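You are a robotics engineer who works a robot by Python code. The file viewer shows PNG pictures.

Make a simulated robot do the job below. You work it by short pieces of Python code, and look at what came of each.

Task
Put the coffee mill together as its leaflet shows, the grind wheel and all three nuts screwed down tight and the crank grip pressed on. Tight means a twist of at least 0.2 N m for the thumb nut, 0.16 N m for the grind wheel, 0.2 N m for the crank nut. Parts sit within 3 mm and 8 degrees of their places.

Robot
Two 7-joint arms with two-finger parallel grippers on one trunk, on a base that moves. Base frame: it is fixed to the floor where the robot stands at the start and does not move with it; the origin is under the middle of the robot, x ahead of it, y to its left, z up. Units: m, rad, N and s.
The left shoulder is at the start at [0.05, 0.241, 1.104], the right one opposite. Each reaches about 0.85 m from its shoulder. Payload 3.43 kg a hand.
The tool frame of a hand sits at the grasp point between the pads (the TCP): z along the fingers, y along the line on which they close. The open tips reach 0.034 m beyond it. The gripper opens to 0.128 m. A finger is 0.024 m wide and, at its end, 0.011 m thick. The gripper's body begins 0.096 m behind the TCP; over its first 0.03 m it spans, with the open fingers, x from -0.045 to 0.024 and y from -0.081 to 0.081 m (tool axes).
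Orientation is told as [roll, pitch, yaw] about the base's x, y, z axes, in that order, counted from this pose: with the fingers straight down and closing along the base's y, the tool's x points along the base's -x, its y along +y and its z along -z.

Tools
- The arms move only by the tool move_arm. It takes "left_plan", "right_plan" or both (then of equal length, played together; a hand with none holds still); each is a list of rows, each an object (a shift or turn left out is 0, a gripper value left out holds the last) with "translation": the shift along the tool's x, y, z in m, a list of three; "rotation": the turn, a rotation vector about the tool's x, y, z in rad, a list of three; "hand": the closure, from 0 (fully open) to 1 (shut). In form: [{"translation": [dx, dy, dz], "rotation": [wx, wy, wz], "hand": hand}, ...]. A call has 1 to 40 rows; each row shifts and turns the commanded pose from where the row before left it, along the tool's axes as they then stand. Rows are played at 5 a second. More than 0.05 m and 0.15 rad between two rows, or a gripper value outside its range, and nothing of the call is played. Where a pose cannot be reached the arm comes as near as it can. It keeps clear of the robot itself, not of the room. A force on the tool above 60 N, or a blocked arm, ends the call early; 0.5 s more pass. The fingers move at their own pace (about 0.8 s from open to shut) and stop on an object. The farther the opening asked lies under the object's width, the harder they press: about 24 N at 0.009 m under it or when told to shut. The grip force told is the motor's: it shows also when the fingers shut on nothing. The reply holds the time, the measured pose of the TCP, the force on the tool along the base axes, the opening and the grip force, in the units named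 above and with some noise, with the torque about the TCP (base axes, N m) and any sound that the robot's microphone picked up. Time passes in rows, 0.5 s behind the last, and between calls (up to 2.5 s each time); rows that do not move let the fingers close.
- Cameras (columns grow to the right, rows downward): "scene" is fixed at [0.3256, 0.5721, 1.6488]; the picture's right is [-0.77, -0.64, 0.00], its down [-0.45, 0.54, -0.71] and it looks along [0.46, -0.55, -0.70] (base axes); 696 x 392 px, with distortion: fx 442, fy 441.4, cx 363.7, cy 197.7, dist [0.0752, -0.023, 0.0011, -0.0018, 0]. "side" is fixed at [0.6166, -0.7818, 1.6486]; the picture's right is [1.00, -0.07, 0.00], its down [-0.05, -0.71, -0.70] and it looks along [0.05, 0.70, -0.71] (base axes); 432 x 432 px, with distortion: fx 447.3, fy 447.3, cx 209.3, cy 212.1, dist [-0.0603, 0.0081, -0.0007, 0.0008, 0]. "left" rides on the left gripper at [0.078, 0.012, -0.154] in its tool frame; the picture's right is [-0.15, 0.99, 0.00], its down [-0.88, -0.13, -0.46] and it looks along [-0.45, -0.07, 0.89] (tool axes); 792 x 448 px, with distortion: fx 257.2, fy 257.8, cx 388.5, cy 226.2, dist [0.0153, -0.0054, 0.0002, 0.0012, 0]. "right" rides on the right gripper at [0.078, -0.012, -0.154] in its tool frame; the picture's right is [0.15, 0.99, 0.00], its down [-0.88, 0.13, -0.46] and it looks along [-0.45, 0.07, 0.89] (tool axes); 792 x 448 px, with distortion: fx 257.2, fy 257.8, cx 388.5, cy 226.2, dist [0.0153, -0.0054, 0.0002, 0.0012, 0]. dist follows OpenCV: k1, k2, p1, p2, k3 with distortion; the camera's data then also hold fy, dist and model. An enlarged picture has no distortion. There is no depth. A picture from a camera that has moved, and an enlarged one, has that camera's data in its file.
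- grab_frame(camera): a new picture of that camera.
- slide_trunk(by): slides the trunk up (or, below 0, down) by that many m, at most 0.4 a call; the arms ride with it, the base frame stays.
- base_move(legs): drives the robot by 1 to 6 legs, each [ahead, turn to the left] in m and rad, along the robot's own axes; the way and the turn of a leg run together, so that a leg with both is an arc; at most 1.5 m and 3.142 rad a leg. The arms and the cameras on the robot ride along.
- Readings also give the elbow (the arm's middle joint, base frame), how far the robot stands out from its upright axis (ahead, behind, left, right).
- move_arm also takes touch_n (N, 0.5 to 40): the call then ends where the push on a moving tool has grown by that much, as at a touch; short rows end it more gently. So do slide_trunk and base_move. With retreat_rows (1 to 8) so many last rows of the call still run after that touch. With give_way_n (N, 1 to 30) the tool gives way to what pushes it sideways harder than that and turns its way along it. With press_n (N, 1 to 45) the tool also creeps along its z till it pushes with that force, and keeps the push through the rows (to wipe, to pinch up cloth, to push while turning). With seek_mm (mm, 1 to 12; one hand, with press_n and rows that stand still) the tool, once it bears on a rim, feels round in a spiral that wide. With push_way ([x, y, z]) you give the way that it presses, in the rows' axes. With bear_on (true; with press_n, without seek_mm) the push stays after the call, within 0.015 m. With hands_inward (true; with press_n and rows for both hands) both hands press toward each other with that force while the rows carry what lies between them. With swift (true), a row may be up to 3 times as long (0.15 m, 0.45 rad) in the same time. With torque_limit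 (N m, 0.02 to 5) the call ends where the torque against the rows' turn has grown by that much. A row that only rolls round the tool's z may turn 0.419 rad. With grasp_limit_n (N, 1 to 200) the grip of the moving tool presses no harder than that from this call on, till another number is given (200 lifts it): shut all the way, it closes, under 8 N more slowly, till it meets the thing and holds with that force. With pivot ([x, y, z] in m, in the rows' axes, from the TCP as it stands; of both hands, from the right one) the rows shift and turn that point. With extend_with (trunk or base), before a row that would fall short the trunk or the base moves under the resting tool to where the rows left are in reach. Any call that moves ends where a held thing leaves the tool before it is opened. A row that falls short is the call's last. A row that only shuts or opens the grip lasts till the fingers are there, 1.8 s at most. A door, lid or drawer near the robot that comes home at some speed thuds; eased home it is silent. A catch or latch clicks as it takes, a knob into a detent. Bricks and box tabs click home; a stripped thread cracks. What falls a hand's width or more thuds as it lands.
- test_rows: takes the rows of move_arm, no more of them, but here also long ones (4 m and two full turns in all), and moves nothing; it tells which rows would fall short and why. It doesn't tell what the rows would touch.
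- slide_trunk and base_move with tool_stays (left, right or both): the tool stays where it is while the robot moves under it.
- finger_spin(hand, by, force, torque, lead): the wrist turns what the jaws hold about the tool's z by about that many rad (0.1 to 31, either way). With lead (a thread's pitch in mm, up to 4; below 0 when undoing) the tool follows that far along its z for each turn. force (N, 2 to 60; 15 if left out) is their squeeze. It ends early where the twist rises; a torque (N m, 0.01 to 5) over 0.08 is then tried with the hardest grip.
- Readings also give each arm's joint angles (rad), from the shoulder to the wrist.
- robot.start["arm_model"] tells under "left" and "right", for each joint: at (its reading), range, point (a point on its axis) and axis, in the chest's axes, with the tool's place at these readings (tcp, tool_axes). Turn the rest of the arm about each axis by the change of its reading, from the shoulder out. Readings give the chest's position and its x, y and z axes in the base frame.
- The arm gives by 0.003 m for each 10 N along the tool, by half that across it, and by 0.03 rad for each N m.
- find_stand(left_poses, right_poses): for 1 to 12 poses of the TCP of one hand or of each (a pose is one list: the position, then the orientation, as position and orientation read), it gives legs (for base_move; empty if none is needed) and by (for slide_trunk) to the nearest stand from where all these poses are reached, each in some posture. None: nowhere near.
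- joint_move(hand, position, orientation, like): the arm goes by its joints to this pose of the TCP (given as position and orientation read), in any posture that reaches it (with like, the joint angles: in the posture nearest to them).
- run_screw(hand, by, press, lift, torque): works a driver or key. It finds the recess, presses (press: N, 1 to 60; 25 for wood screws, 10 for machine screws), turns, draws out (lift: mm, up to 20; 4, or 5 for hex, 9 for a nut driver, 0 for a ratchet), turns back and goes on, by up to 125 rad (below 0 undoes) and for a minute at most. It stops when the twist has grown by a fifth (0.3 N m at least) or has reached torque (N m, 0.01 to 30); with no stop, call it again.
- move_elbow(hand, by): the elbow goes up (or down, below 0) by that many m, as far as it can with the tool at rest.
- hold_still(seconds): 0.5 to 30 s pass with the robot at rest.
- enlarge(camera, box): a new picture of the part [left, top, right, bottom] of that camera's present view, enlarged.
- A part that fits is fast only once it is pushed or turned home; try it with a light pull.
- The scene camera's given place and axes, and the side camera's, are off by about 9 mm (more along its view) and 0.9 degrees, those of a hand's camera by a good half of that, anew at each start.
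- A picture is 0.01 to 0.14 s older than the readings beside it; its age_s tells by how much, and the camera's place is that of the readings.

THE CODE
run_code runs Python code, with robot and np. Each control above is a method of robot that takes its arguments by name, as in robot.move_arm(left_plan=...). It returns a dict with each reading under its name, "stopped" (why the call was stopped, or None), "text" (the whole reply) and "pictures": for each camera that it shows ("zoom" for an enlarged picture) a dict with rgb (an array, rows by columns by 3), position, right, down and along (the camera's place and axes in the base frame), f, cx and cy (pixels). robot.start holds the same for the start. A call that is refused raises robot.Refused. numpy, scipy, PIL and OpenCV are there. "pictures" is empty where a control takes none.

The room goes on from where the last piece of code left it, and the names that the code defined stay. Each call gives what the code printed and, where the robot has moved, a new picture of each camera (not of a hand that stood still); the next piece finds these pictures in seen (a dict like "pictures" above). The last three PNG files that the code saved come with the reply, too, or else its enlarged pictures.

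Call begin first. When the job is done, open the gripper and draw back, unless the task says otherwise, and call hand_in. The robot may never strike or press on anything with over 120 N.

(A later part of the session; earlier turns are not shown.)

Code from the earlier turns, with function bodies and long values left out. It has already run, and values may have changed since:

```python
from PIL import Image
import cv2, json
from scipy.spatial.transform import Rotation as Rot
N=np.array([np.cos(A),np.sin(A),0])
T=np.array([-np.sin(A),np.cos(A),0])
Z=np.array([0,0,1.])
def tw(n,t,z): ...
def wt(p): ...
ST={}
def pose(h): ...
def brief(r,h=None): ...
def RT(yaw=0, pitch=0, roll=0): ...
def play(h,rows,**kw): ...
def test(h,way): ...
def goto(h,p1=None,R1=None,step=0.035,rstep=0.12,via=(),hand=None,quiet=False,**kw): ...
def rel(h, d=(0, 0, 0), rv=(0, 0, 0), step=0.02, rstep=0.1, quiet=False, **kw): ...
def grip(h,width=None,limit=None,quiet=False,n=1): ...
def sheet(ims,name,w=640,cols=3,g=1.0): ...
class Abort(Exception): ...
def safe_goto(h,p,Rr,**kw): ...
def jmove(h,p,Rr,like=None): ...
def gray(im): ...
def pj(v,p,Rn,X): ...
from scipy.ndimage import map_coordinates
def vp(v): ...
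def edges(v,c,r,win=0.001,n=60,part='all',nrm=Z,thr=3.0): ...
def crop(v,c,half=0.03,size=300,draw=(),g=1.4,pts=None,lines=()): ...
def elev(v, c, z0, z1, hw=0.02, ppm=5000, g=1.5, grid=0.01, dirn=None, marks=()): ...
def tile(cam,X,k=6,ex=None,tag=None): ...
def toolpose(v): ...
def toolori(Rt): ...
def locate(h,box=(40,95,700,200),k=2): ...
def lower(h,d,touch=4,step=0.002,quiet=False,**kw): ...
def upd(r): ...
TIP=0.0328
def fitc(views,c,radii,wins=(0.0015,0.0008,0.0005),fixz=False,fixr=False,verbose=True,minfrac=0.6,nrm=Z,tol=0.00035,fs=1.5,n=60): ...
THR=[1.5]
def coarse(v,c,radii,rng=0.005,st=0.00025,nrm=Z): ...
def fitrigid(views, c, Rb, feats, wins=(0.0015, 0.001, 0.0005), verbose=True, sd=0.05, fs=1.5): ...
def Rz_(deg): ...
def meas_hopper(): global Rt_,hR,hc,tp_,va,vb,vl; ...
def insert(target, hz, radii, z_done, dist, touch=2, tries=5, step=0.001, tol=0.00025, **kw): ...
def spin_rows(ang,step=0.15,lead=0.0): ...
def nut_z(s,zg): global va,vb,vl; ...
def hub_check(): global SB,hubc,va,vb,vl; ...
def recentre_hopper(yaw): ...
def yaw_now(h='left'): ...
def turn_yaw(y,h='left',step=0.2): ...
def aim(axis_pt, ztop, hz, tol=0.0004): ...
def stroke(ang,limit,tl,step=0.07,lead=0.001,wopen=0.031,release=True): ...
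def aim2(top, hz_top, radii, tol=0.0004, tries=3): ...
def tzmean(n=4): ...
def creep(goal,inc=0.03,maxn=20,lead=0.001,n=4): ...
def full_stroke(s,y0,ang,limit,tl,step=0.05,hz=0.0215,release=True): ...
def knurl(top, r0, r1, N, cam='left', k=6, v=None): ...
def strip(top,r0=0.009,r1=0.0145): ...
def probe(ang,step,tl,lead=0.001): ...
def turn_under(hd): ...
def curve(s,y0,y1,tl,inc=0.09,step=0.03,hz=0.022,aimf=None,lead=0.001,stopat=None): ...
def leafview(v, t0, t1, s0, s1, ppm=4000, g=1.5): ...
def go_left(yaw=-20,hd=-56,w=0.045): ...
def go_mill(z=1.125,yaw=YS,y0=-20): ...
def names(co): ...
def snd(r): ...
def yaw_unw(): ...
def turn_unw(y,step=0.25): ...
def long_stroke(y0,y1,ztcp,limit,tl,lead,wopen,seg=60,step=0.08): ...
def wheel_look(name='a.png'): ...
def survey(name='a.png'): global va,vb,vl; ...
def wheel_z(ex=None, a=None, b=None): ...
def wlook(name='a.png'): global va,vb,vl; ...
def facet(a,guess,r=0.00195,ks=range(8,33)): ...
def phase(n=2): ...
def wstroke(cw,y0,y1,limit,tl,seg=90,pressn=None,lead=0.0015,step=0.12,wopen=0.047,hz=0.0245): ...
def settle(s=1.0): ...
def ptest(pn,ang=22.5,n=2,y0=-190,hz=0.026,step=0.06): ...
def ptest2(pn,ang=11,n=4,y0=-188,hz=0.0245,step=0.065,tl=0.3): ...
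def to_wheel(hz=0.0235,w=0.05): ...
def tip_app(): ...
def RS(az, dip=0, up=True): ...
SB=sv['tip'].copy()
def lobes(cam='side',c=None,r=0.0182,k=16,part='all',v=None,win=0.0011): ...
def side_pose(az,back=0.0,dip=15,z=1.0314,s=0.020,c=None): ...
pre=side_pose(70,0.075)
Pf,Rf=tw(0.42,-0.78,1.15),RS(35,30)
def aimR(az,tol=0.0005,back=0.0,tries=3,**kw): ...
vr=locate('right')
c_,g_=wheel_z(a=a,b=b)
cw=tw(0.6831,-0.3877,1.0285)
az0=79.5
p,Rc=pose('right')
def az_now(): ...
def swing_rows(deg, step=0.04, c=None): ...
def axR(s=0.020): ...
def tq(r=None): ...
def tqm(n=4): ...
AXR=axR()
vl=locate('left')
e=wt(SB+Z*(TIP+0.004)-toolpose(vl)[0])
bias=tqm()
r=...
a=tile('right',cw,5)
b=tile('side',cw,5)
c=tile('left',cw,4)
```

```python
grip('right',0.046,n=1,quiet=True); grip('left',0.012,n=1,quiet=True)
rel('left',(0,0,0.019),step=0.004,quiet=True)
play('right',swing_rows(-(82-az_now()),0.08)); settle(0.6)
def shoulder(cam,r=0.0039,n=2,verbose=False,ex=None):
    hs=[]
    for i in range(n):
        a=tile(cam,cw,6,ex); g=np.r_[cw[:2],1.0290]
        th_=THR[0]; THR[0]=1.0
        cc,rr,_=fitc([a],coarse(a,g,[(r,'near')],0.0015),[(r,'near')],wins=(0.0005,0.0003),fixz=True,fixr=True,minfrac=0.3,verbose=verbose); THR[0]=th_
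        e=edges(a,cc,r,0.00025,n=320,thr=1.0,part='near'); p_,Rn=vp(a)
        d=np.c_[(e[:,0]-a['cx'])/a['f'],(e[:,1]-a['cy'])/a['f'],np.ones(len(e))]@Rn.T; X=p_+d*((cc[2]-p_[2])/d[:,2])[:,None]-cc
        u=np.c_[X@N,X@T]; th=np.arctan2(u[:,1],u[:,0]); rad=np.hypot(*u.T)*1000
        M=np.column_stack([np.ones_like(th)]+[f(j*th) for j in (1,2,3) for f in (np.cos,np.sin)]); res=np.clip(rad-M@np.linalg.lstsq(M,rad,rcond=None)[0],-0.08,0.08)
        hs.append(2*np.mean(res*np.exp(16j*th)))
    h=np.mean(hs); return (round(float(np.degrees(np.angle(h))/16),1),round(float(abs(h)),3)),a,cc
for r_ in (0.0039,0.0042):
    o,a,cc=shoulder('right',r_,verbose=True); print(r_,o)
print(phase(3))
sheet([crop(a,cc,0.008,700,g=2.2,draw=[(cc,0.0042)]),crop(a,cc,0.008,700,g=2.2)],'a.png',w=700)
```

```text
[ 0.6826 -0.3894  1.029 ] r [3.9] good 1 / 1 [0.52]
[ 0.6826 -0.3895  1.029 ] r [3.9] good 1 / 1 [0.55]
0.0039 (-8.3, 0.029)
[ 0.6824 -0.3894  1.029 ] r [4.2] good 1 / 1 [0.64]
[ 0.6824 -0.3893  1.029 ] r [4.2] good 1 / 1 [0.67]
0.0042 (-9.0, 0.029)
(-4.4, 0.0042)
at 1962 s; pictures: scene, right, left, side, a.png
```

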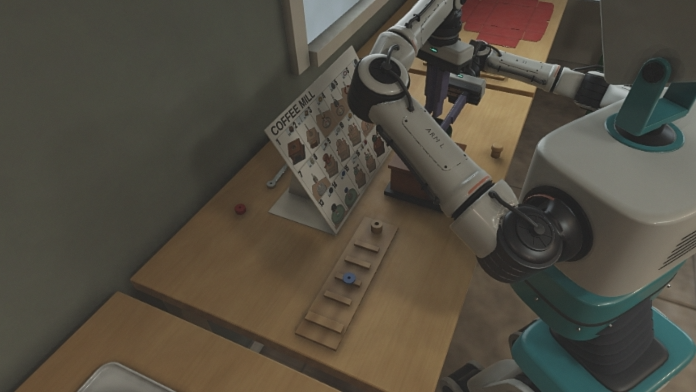

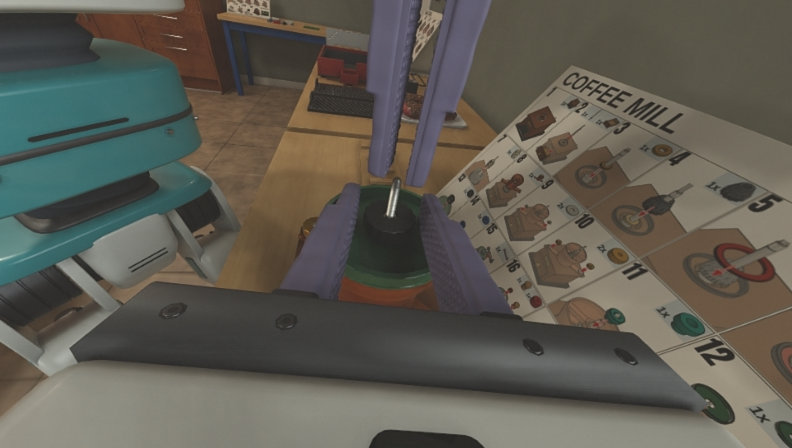

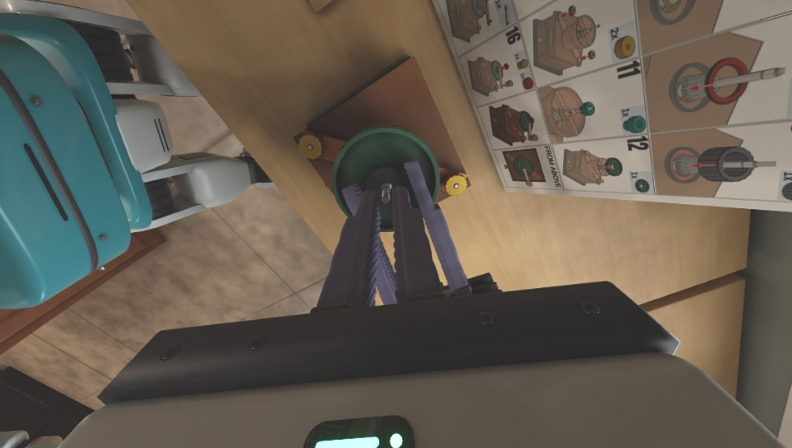

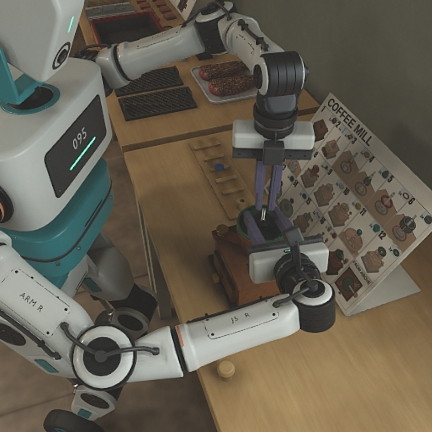

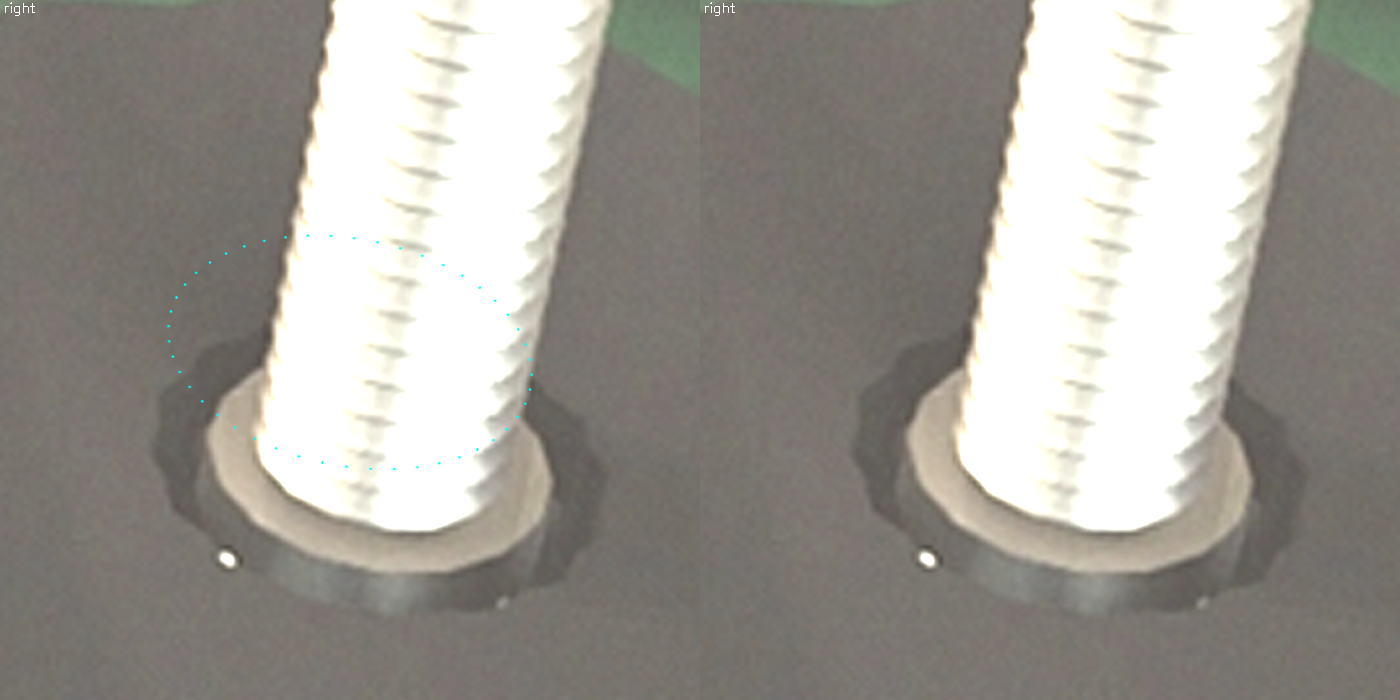

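```python
def shoulder(r=0.0040,n=2,show=False,cam='right'):
    hs=[]; vr=locate(cam)
    for i in range(n):
        a=tile(cam,cw,6,vr['ex']); g=np.r_[cw[:2],1.0288]
        th_=THR[0]; THR[0]=1.0
        # search on a small grid for the bright ring's outer edge
        best=None; p_,Rn=vp(a); G=gray(a['rgb']).astype(np.float32); ang=np.radians(az_now()+180+np.linspace(-100,100,41))
        U=np.cos(ang)[:,None]*N+np.sin(ang)[:,None]*T
        for dn in np.arange(-0.002,0.0021,0.0001):
            for dt in np.arange(-0.002,0.0021,0.0001):
                c=g+tw(dn,dt,0); qi=pj(a,p_,Rn,c+U*(r-0.00025)); qo=pj(a,p_,Rn,c+U*(r+0.00025))
                vi=G[qi[:,1].round().astype(int),qi[:,0].round().astype(int)]; vo=G[qo[:,1].round().astype(int),qo[:,0].round().astype(int)]
                sc=np.mean(np.clip(vi-vo,-10,10))-0.1*np.std(vi)
                if best is None or sc>best[0]: best=(sc,c)
        cc,rr,_=fitc([a],best[1],[(r,'near')],wins=(0.0003,0.00025),fixz=True,fixr=True,minfrac=0.3,verbose=False); THR[0]=th_
        e=edges(a,cc,r,0.0002,n=320,thr=1.0,part='near')
        d=np.c_[(e[:,0]-a['cx'])/a['f'],(e[:,1]-a['cy'])/a['f'],np.ones(len(e))]@Rn.T; X=p_+d*((cc[2]-p_[2])/d[:,2])[:,None]-cc
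        u=np.c_[X@N,X@T]; th=np.arctan2(u[:,1],u[:,0]); rad=np.hypot(*u.T)*1000
        M=np.column_stack([np.ones_like(th)]+[f(j*th) for j in (1,2,3) for f in (np.cos,np.sin)]); res=np.clip(rad-M@np.linalg.lstsq(M,rad,rcond=None)[0],-0.08,0.08)
        hs.append(2*np.mean(res*np.exp(16j*th)))
    SH.append(crop(a,cc,0.007,380,g=2.0,draw=[(cc,r)] if show else []))
    h=np.mean(hs); return (round(float(np.degrees(np.angle(h))/16),1),round(float(abs(h)),3))
SH=[]; print(shoulder(show=True))
rel('left',(0,0,0.004),quiet=True); grip('left',None,limit=40,n=2,quiet=True); settle(0.5)
print(aim(np.r_[cw[:2],0],SB[2],TIP+0.0045) if False else '')
vl=locate('left'); e=wt(np.r_[cw[:2],SB[2]]+Z*(TIP+0.003)-toolpose(vl)[0]); print(e); rel('left',e,step=0.003,touch_n=3,quiet=True); settle(0.6); print(aim(np.r_[cw[:2],0],SB[2],TIP+0.003))
r=lower('left',0.006,touch=3,step=0.001); settle(0.6); print(shoulder(show=True))
Image.fromarray(np.hstack(SH)).save('a.png')
```

```text
(-6.3, 0.027)

[-0.0001  0.0004 -0.0049]
(array([ 0.0002, -0.0003, -0.0002]), 60)
left ntz [ 0.6826 -0.3874  1.0917] ori [   0.1   -0.1 -111.6] F [0.5, 0.0, 0.5] w 0.0 g 18.4 q [ 1.96  0.23 -1.61  1.31  1.92 -1.71 -0.25]
STOPPED: stopped in row 7 (left hand): the force on the tool changed by as much as was asked; the commanded pose now lies on the row's line, as far along as the tool got
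  >> left joints allow a turn about the tool's z of: [2.793, -3.665] | stopped in row 7 (left hand): the force on the tool changed by as much as was asked; the commanded pose now lies on the row's line, as far along as the tool got
   went down 3.7 of 6.0 mm
(-6.2, 0.023)
at 1968 s; pictures: scene, left, side, a.png
```

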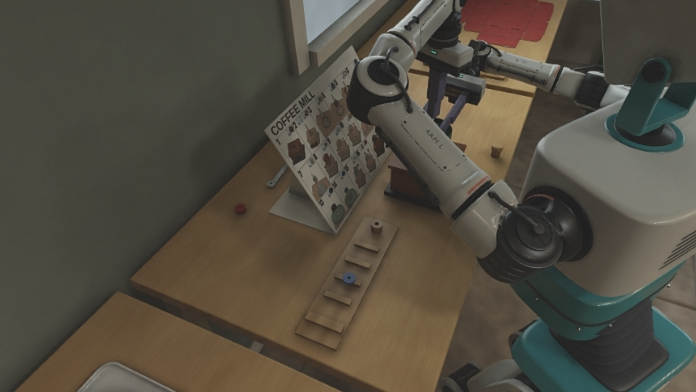

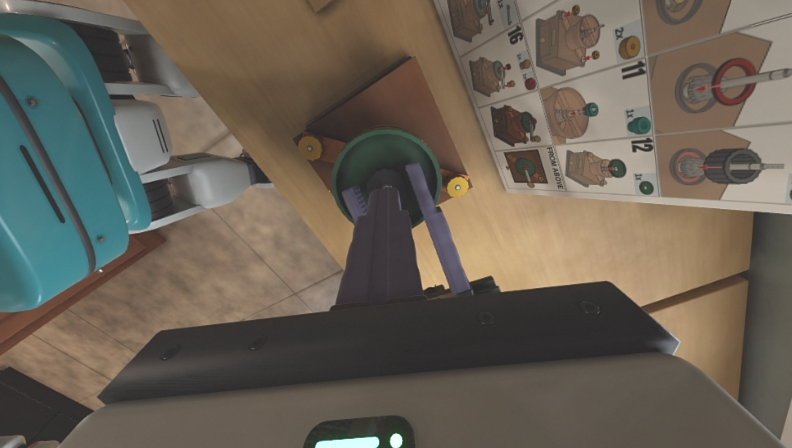

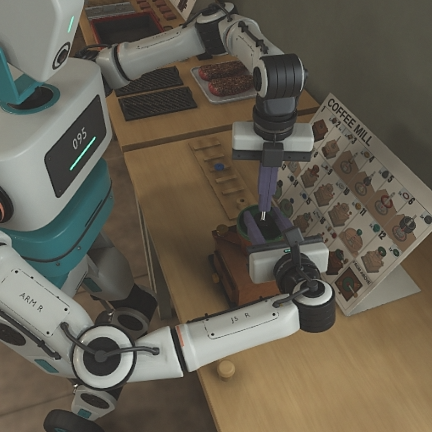

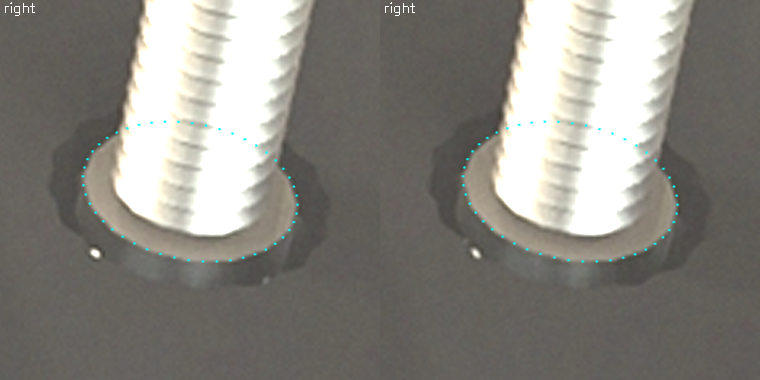

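```python
print(aimR(79.5)); AXR=axR()
r=upd(robot.move_arm(left_plan=[{}]*8,press_n=40,bear_on=True)); print(r['left_contact_force'],snd(r),ST['left_width']); bias=tqm(); print('bias',bias)
SH=[]; print(shoulder())
grip('right',None,limit=40,n=2,quiet=True); print('w',ST['right_width'],ST['right_mean force'],ST['left_mean force'],shoulder())
def swing(deg,step=0.1,tl=0.35,show=True):
    r=upd(robot.move_arm(right_plan=swing_rows(deg,step),torque_limit=tl)); t=np.array(tq(r))-bias
    print('az',round(az_now(),1),'twist R,L',np.round(t,3),'FR',r['right_contact_force'],'FL',r['left_contact_force'],'w',ST['right_width'],snd(r),shoulder() if show else ''); return r,t
for k in range(4):
    r,t=swing(11.2)
    if r['stopped']: break
Image.fromarray(np.hstack(SH)).save('a.png')
```

```text
[-0.11  0.37  0.27]
[0.4, -0.1, 38.7] [] 0.0
bias [-0.0067 -0.0125]
(-6.2, 0.027)
w 0.0372 [1.4, 1.14, 0.48] [-1.34, -0.62, 37.97] (-6.4, 0.026)
az 68.3 twist R,L [0.082 0.102] FR [2.7, 1.5, 1.5] FL [-2.4, -1.6, 38.1] w 0.0372 [] (-7.7, 0.027)
az 56.9 twist R,L [0.13  0.082] FR [3.6, 0.1, 0.5] FL [-2.3, 0.5, 38.4] w 0.0372 [] (-6.1, 0.024)
az 45.9 twist R,L [0.088 0.082] FR [2.7, 0.7, 0.0] FL [-2.3, 0.4, 38.1] w 0.0372 [] (0.6, 0.015)
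az 34.7 twist R,L [0.097 0.062] FR [3.7, 0.5, 0.0] FL [-3.2, -0.1, 38.6] w 0.0372 [] (5.3, 0.025)
at 1978 s; pictures: scene, right, side
```

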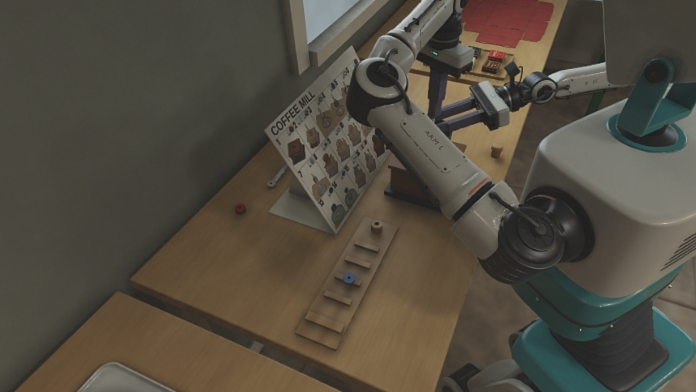

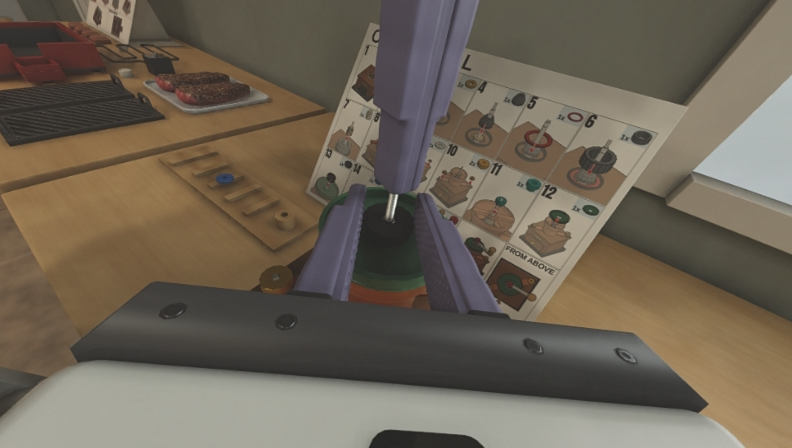

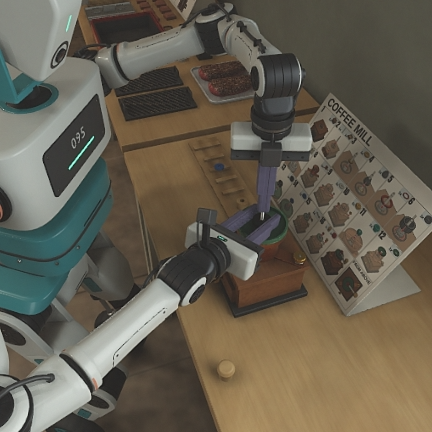

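```python
Image.fromarray(np.vstack([np.hstack(SH[:3]),np.hstack(SH[3:6])])).save('b.png'); print(tqm()-bias)
```

```text
[0.0501 0.04  ]
at 1980 s; pictures: scene, side, b.png
```

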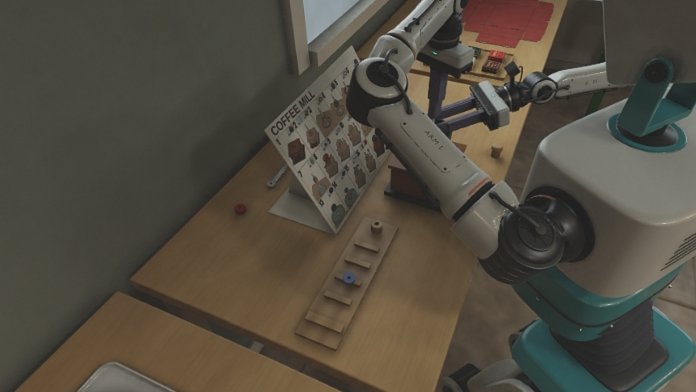

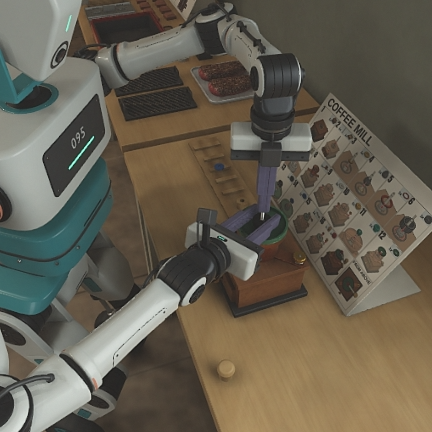

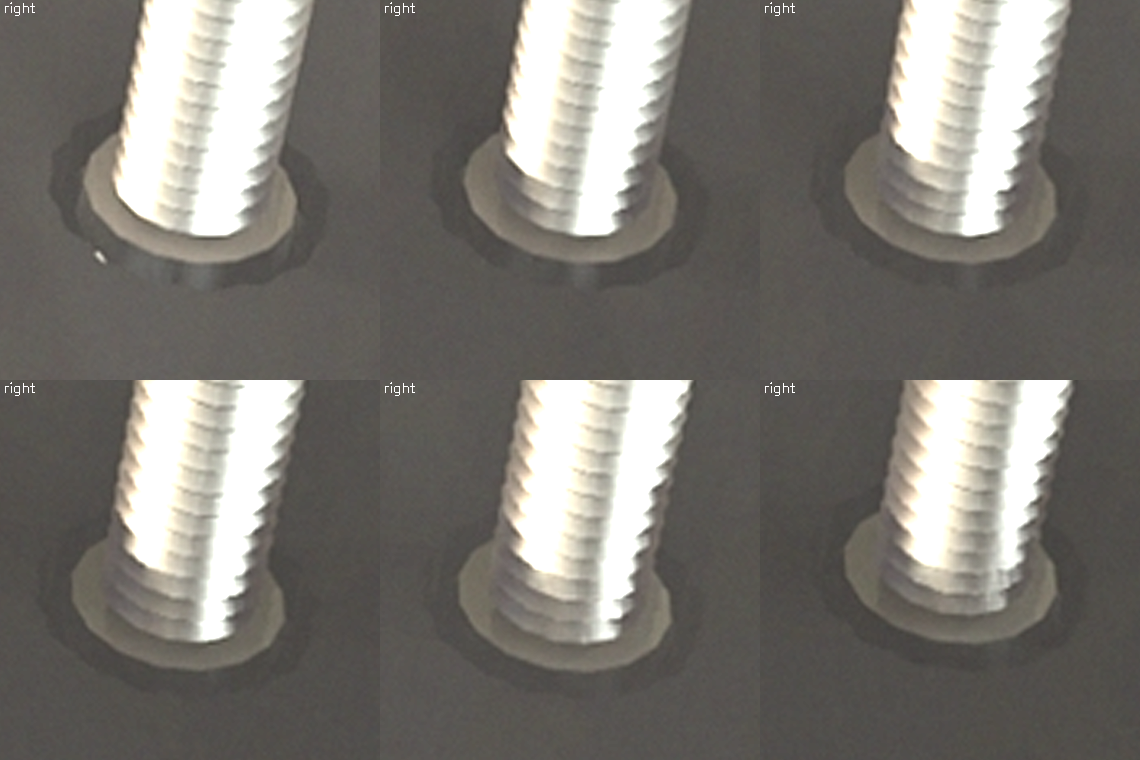

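```python
SC=[np.r_[cw[:2],1.0288]]
def shoulder(r=0.0040,n=2,show=False,cam='right',rng=0.0009):
    hs=[]; vr=locate(cam)
    for i in range(n):
        a=tile(cam,cw,6,vr['ex']); g=SC[0]
        best=None; p_,Rn=vp(a); G=cv2.GaussianBlur(gray(a['rgb']).astype(np.float32),(0,0),0.8); ang=np.radians(az_now()+180+np.linspace(-110,110,45))
        U=np.cos(ang)[:,None]*N+np.sin(ang)[:,None]*T
        for dn in np.arange(-rng,rng+1e-5,0.0001):
            for dt in np.arange(-rng,rng+1e-5,0.0001):
                c=g+tw(dn,dt,0); qi=pj(a,p_,Rn,c+U*(r-0.0002)); qo=pj(a,p_,Rn,c+U*(r+0.0002))
                vi=map_coordinates(G,[qi[:,1],qi[:,0]],order=1); vo=map_coordinates(G,[qo[:,1],qo[:,0]],order=1)
                sc=np.mean(np.clip(vi-vo,-6,6))-0.5*np.std(vi)-0.5*np.std(vo)
                if best is None or sc>best[0]: best=(sc,c)
        th_=THR[0]; THR[0]=1.0
        cc,rr,_=fitc([a],best[1],[(r,'near')],wins=(0.00025,0.0002),fixz=True,fixr=True,minfrac=0.3,verbose=False); THR[0]=th_
        e=edges(a,cc,r,0.0002,n=320,thr=1.0,part='near')
        d=np.c_[(e[:,0]-a['cx'])/a['f'],(e[:,1]-a['cy'])/a['f'],np.ones(len(e))]@Rn.T; X=p_+d*((cc[2]-p_[2])/d[:,2])[:,None]-cc
        u=np.c_[X@N,X@T]; th=np.arctan2(u[:,1],u[:,0]); rad=np.hypot(*u.T)*1000
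        M=np.column_stack([np.ones_like(th)]+[f(j*th) for j in (1,2,3) for f in (np.cos,np.sin)]); res=np.clip(rad-M@np.linalg.lstsq(M,rad,rcond=None)[0],-0.08,0.08)
        hs.append(2*np.mean(res*np.exp(16j*th)))
    SH.append(crop(a,cc,0.007,300,g=2.0,draw=[(cc,r)] if show else []))
    h=np.mean(hs); return (round(float(np.degrees(np.angle(h))/16),1),round(float(abs(h)),3)),tuple(np.round(wt(cc-SC[0])[:2]*1000,1).tolist())
SH=[]; print(shoulder(rng=0.002))
grip('right',0.046,n=1,quiet=True); play('right',swing_rows(-(85-az_now()),0.1)); settle(0.6); print(aimR(85)); AXR=axR(); print(ST['left_mean force'],shoulder(rng=0.002))
grip('right',None,limit=40,n=2,quiet=True); print('w',ST['right_width'],ST['right_mean force'],ST['left_mean force'],shoulder(rng=0.002))
Image.fromarray(np.hstack(SH)).save('c.png')
```

```text
((5.6, 0.027), (-2.3, -1.5))
[-0.13 -0.38  0.01]
[-0.01, -0.24, 37.75] ((6.0, 0.028), (-1.1, -2.1))
w 0.0371 [-1.48, -0.45, 0.56] [0.52, 0.05, 38.41] ((5.8, 0.029), (-0.6, -1.9))
at 1988 s; pictures: scene, right, side, c.png
```

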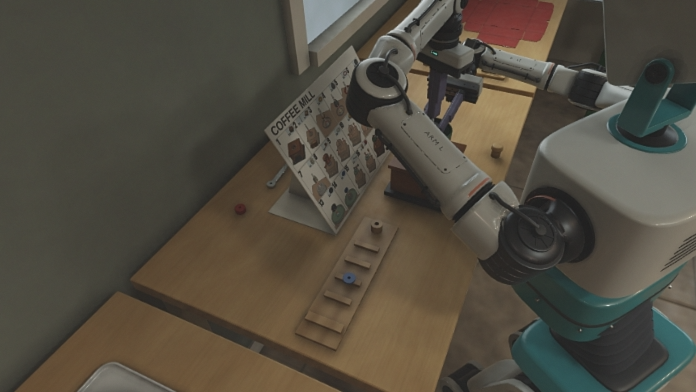

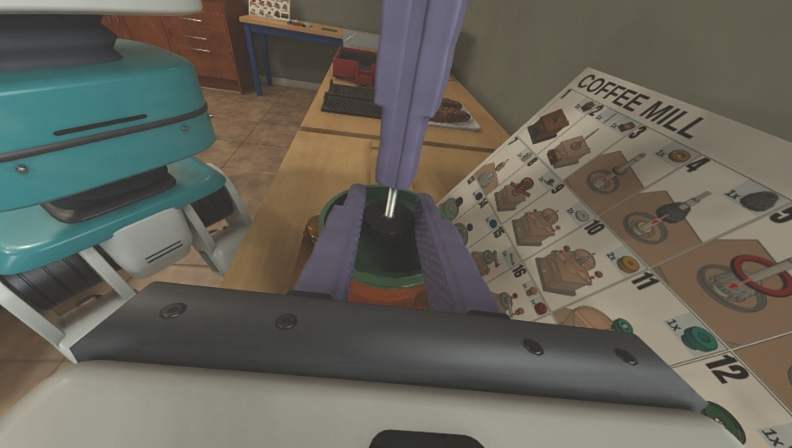

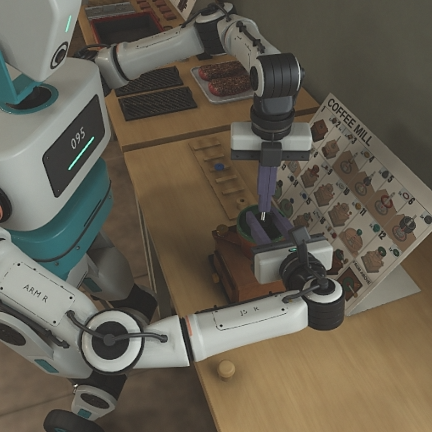

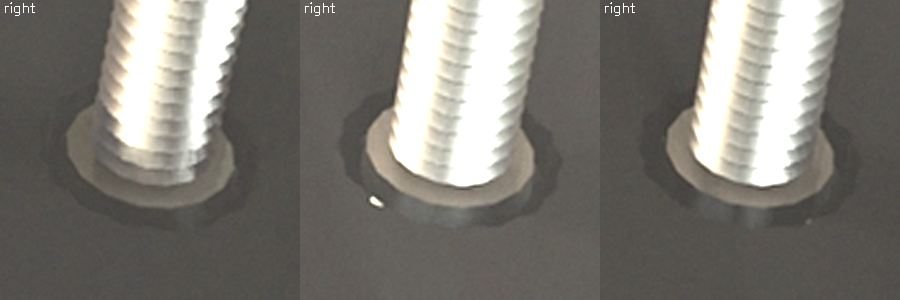

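```python
SC[0]=np.r_[cw[:2],1.0272]; SH=[]; print(shoulder(rng=0.0013))
def swing(deg,step=0.1,tl=0.35,show=True):
    r=upd(robot.move_arm(right_plan=swing_rows(deg,step),torque_limit=tl)); t=np.array(tq(r))-bias
    print('az',round(az_now(),1),'twist R,L',np.round(t,3),'FR',r['right_contact_force'],'FL',r['left_contact_force'],'w',ST['right_width'],[s[:60] for s in snd(r)],shoulder(rng=0.0013) if show else ''); return r,t
for k in range(4):
    r,t=swing(11.2)
    if r['stopped']: break
Image.fromarray(np.hstack(SH)).save('a.png')
```

```text
((6.0, 0.029), (-0.3, 0.0))
az 74.2 twist R,L [0.113 0.092] FR [-0.8, -1.8, 0.2] FL [1.2, 0.2, 40.8] w 0.0371 [] ((-4.6, 0.031), (-0.4, 0.2))
az 63.5 twist R,L [0.118 0.102] FR [-2.5, -1.6, 1.4] FL [1.1, 0.5, 39.9] w 0.0371 [] ((6.9, 0.028), (-0.3, 0.1))
az 51.7 twist R,L [0.097 0.062] FR [-2.6, -3.1, 0.7] FL [0.9, 3.0, 39.0] w 0.0371 [] ((-4.4, 0.024), (0.3, 0.5))
az 40.5 twist R,L [0.121 0.072] FR [-2.5, -1.2, 0.8] FL [1.9, 1.0, 39.7] w 0.0371 [] ((7.2, 0.027), (0.5, 0.3))
at 1991 s; pictures: scene, right, side, a.png
```

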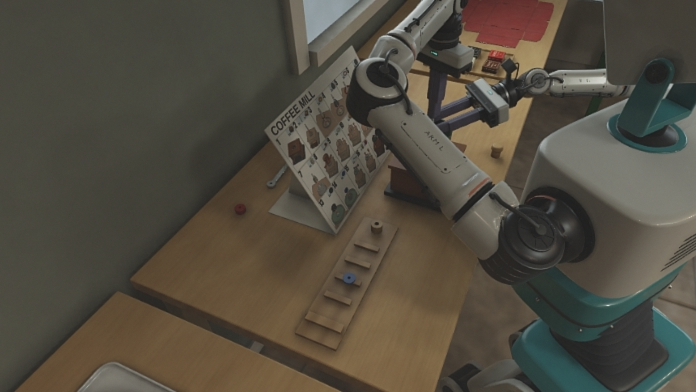

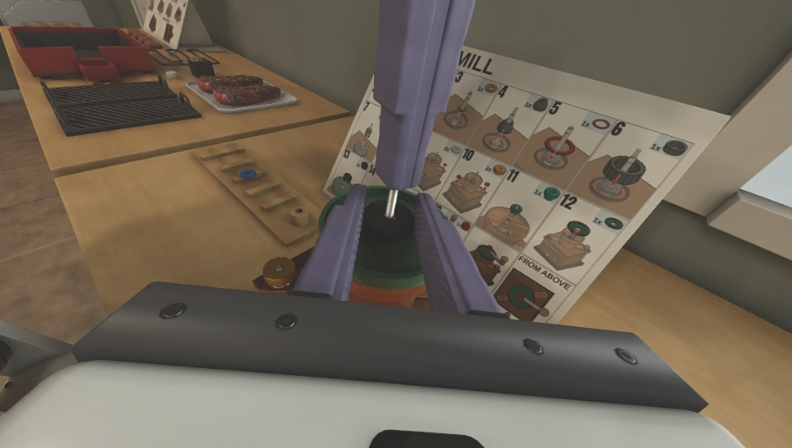

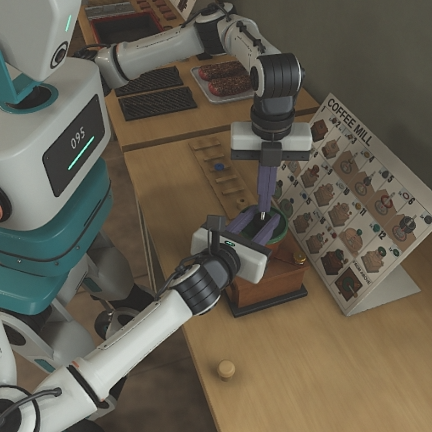

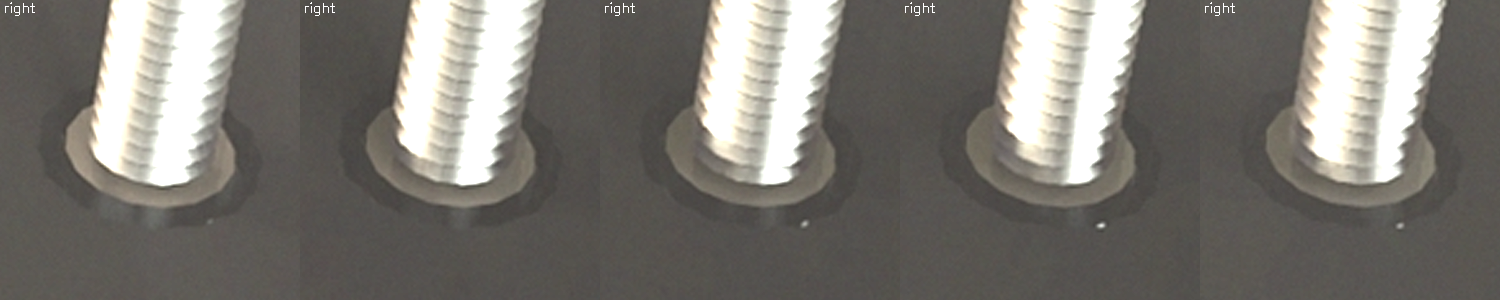

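```python
def regrip(az):
    global AXR
    grip('right',0.046,n=1,quiet=True); play('right',swing_rows(-(az-az_now()),0.1)); settle(0.6); e=aimR(az); AXR=axR()
    grip('right',None,limit=40,n=2,quiet=True); print('regrip',e,'w',ST['right_width'],ST['right_mean force'],ST['left_mean force'])
regrip(85)
for tl in (0.10,0.14,0.18,0.22):
    t0=tqm(3)-bias; print('limit',tl,'rest',np.round(t0,3)); r,t=swing(11.2,0.05,tl)
```

```text
regrip [ 0.11 -0.13 -0.06] w 0.0368 [-1.45, 0.23, -0.05] [0.77, -0.12, 39.18]
limit 0.1 rest [0.034 0.082]
az 83.9 twist R,L [-0.114 -0.058] FR [-2.1, -0.1, -0.3] FL [1.1, -0.6, 38.3] w 0.0368 ['stopped in row 2 (right hand): the torque grew by the amount'] ((4.8, 0.027), (0.1, 0.1))
limit 0.14 rest [-0.039 -0.044]
az 83.1 twist R,L [-0.062 -0.048] FR [-1.5, -0.5, -0.2] FL [0.5, 0.2, 39.1] w 0.0367 ['stopped in row 2 (right hand): the torque grew by the amount'] ((2.1, 0.023), (-0.3, 0.1))
limit 0.18 rest [-0.011 -0.014]
az 77.9 twist R,L [-0.045 -0.028] FR [-0.1, 0.4, 2.6] FL [0.8, -0.3, 37.8] w 0.0367 ['stopped in row 3 (right hand): the torque grew by the amount'] ((-3.3, 0.02), (-0.3, 0.0))
limit 0.22 rest [-0.011 -0.028]
az 70.5 twist R,L [-0.048 -0.068] FR [-0.2, 0.5, 0.4] FL [0.5, -0.7, 38.1] w 0.0365 ['stopped in row 4 (right hand): the torque grew by the amount'] ((-10.4, 0.025), (-0.5, -0.0))
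at 2008 s; pictures: scene, right, side, 3358_zoom.png, 3359_zoom.png, 3360_zoom.png
```

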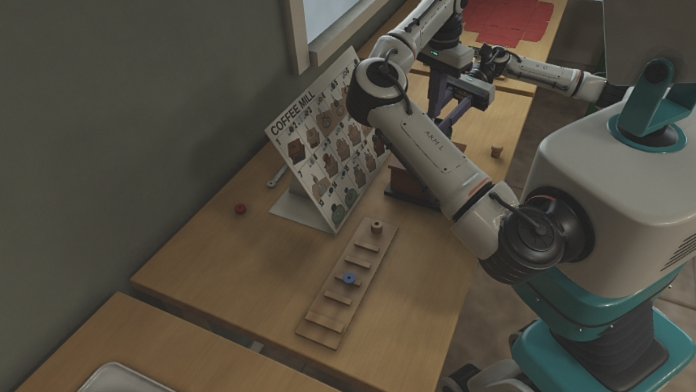

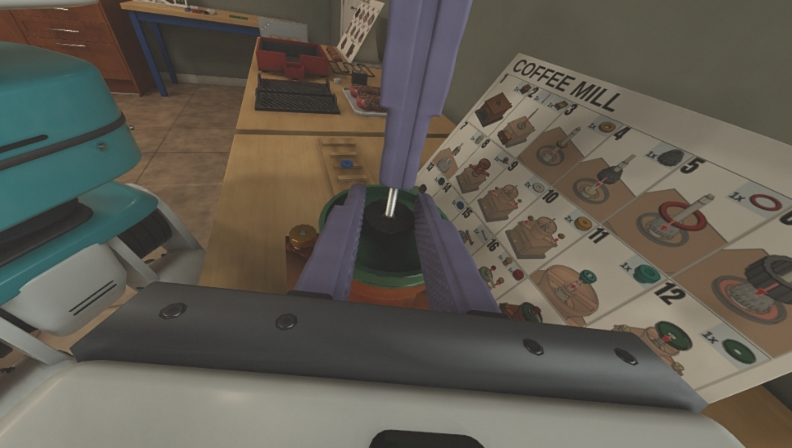

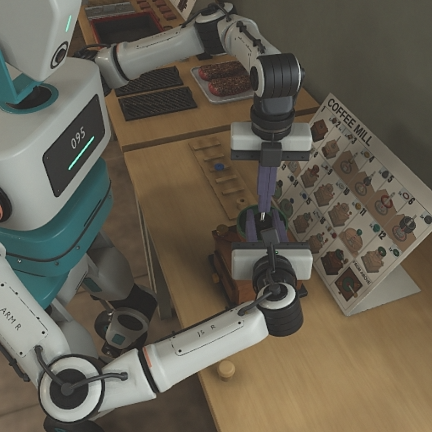

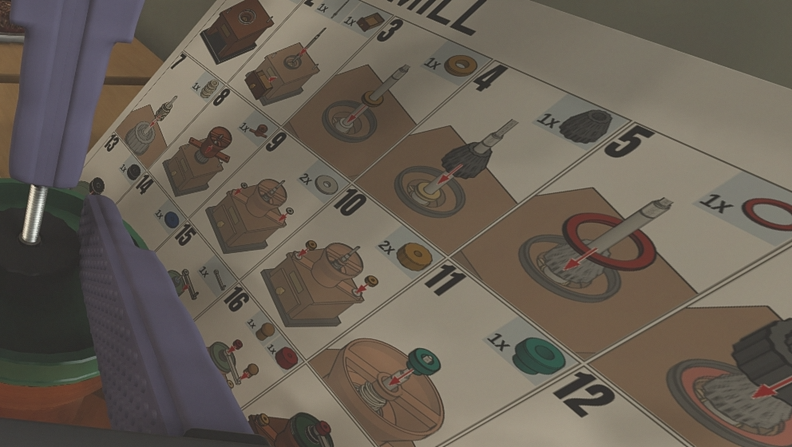

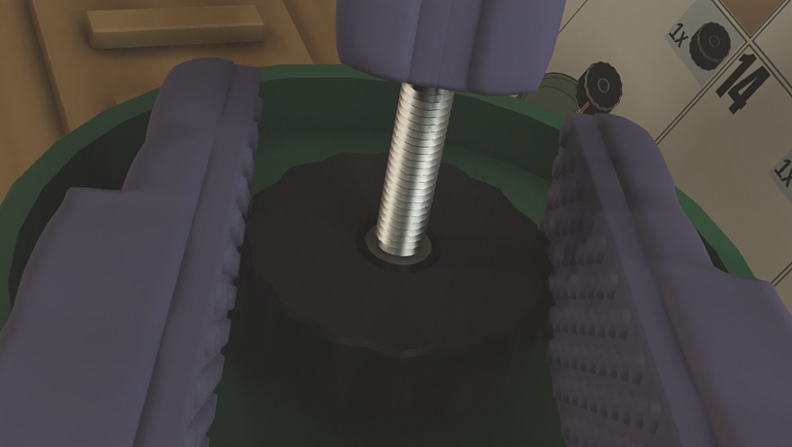

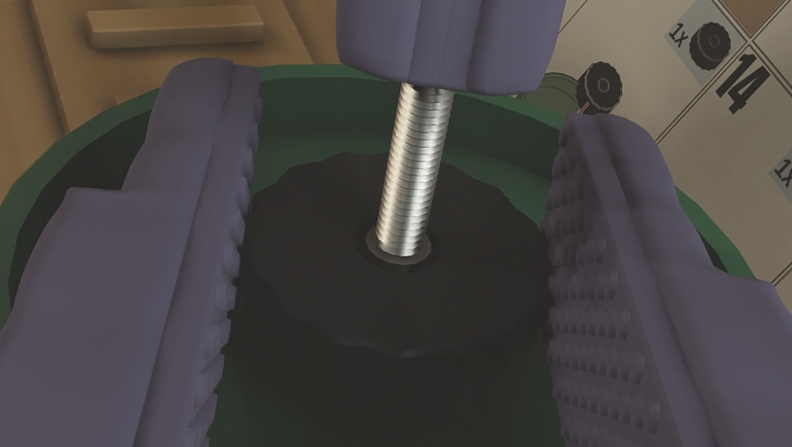

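```python
grip('right',0.048,n=1,quiet=True); play('right',swing_rows(-(70-az_now()),0.1)) if abs(70-az_now())>1 else None
settle(0.5); SH=[]; print('loaded',shoulder(rng=0.0013)); a1=tile('right',cw,5); zl=pose('left')[0][2]
rel('left',(0,0,0.006),step=0.003,quiet=True); settle(0.6); brief(ST,'left')
while ST['left_mean force'][2]>2: rel('left',(0,0,0.004),step=0.003,quiet=True); settle(0.6); brief(ST,'left')
print('unloaded',shoulder(rng=0.0018),(pose('left')[0][2]-zl)*1000); a2=tile('right',cw,5)
c=np.r_[cw[:2],1.025]
Image.fromarray(np.hstack([elev(u,c,1.0,1.04,0.02,16000,g=2.4,grid=0.002) for u in (a1,a2)])).save('a.png')
```

```text
loaded ((11.2, 0.028), (-0.7, 0.0))
left ntz [ 0.6822 -0.3879  1.0912] ori [   0.7   -0.8 -111.5] F [-0.03, 0.03, 28.98] w 0.0 g 19.3 q [ 1.94  0.24 -1.6   1.32  1.9  -1.7  -0.24]
left ntz [ 0.6829 -0.3878  1.0921] ori [   0.5   -0.8 -111.5] F [0.04, 0.09, 21.38] w 0.0 g 19.4 q [ 1.94  0.24 -1.59  1.32  1.9  -1.71 -0.24]
left ntz [ 0.6826 -0.3876  1.0919] ori [   0.3   -0.6 -111.5] F [0.0, 0.19, 14.87] w 0.0 g 19.6 q [ 1.94  0.24 -1.59  1.32  1.9  -1.71 -0.24]
left ntz [ 0.6828 -0.3865  1.0914] ori [   0.3   -0.3 -111.6] F [-0.36, -0.07, 7.44] w 0.0 g 19.0 q [ 1.94  0.24 -1.59  1.31  1.9  -1.72 -0.24]
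left ntz [ 0.6834 -0.3865  1.0916] ori [   0.2   -0.2 -111.6] F [0.1, 0.14, -0.36] w 0.0 g 18.4 q [ 1.94  0.24 -1.59  1.31  1.9  -1.72 -0.24]
unloaded ((10.8, 0.026), (0.9, 1.0)) 0.5999999999999339
at 2018 s; pictures: scene, right, side, a.png
```

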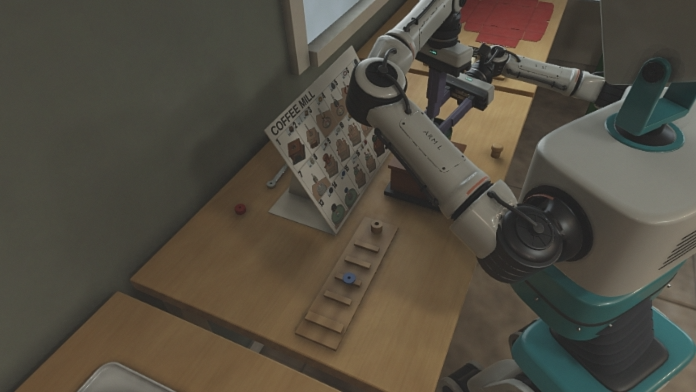

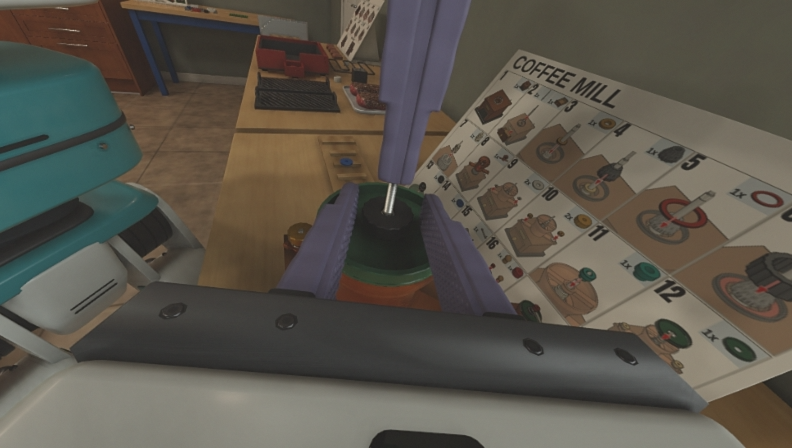

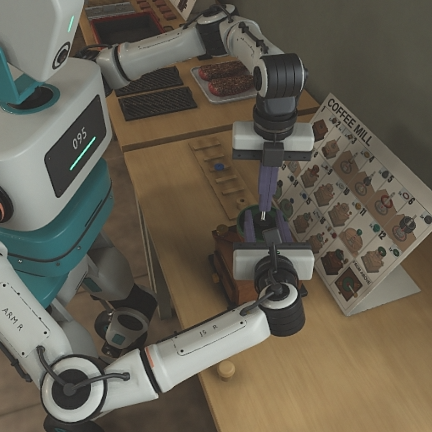

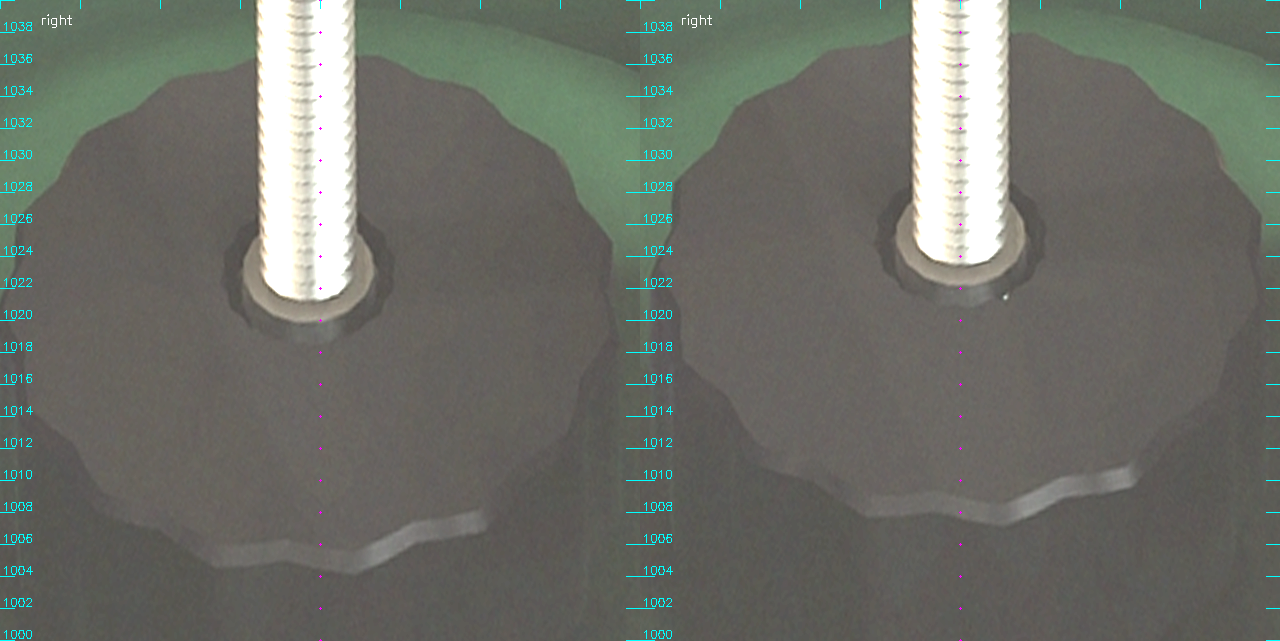

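```python
rel('left',(0,0,0.004),quiet=True); grip('left',0.012,n=1,quiet=True); settle(0.5)
print(aim(np.r_[cw[:2],0],SB[2],TIP+0.004))
vl=locate('left'); ztip=toolpose(vl)[0][2]-TIP; print(ztip)
lower('left',ztip-1.0310,touch=3,step=0.003,quiet=True); settle(0.6)
vl=locate('left'); print(wt(toolpose(vl)[0]-Z*TIP),ST['left_mean force'])
bias=tqm(); print('bias',bias)
grip('left',None,limit=40,n=2)
r=upd(robot.move_arm(left_plan=[{}]*15,press_n=42,bear_on=True)); print(r['left_contact_force'],snd(r),ST['left_width']); settle(2.0)
vl=locate('left'); print(wt(toolpose(vl)[0]-Z*TIP),toolori(toolpose(vl)[1]),ST['left_mean force'],ST['left_width'],tqm()-bias)
a=tile('right',cw,5); b=tile('side',cw,5)
sheet([crop(a,cw,0.035,700,g=2.2),crop(b,cw,0.05,700,g=2.0)],'a.png',w=700)
```

```text
(array([-0.0003, -0.0001,  0.0008]), 59)
1.062269839465064
   went down 29.9 of 31.3 mm
[ 0.6834 -0.3876  1.0323] [0.25, -0.34, -0.27]
bias [-0.0209 -0.0025]
left ntz [ 0.6829 -0.387   1.0662] ori [   0.1   -0.2 -112. ] F [0.1, 0.08, 0.07] w 0.0045 g 24.1 q [ 1.92  0.25 -1.63  1.35  1.89 -1.66 -0.24]
  >> left joints allow a turn about the tool's z of: [2.793, -3.665]
[-0.6, 1.2, 41.1] [] 0.0046
[ 0.6813 -0.3878  1.0285] [   0.71   -0.72 -112.09] [-0.97, 1.61, 41.79] 0.0046 [0.023  0.0175]
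at 2034 s; pictures: scene, left, side, a.png
```

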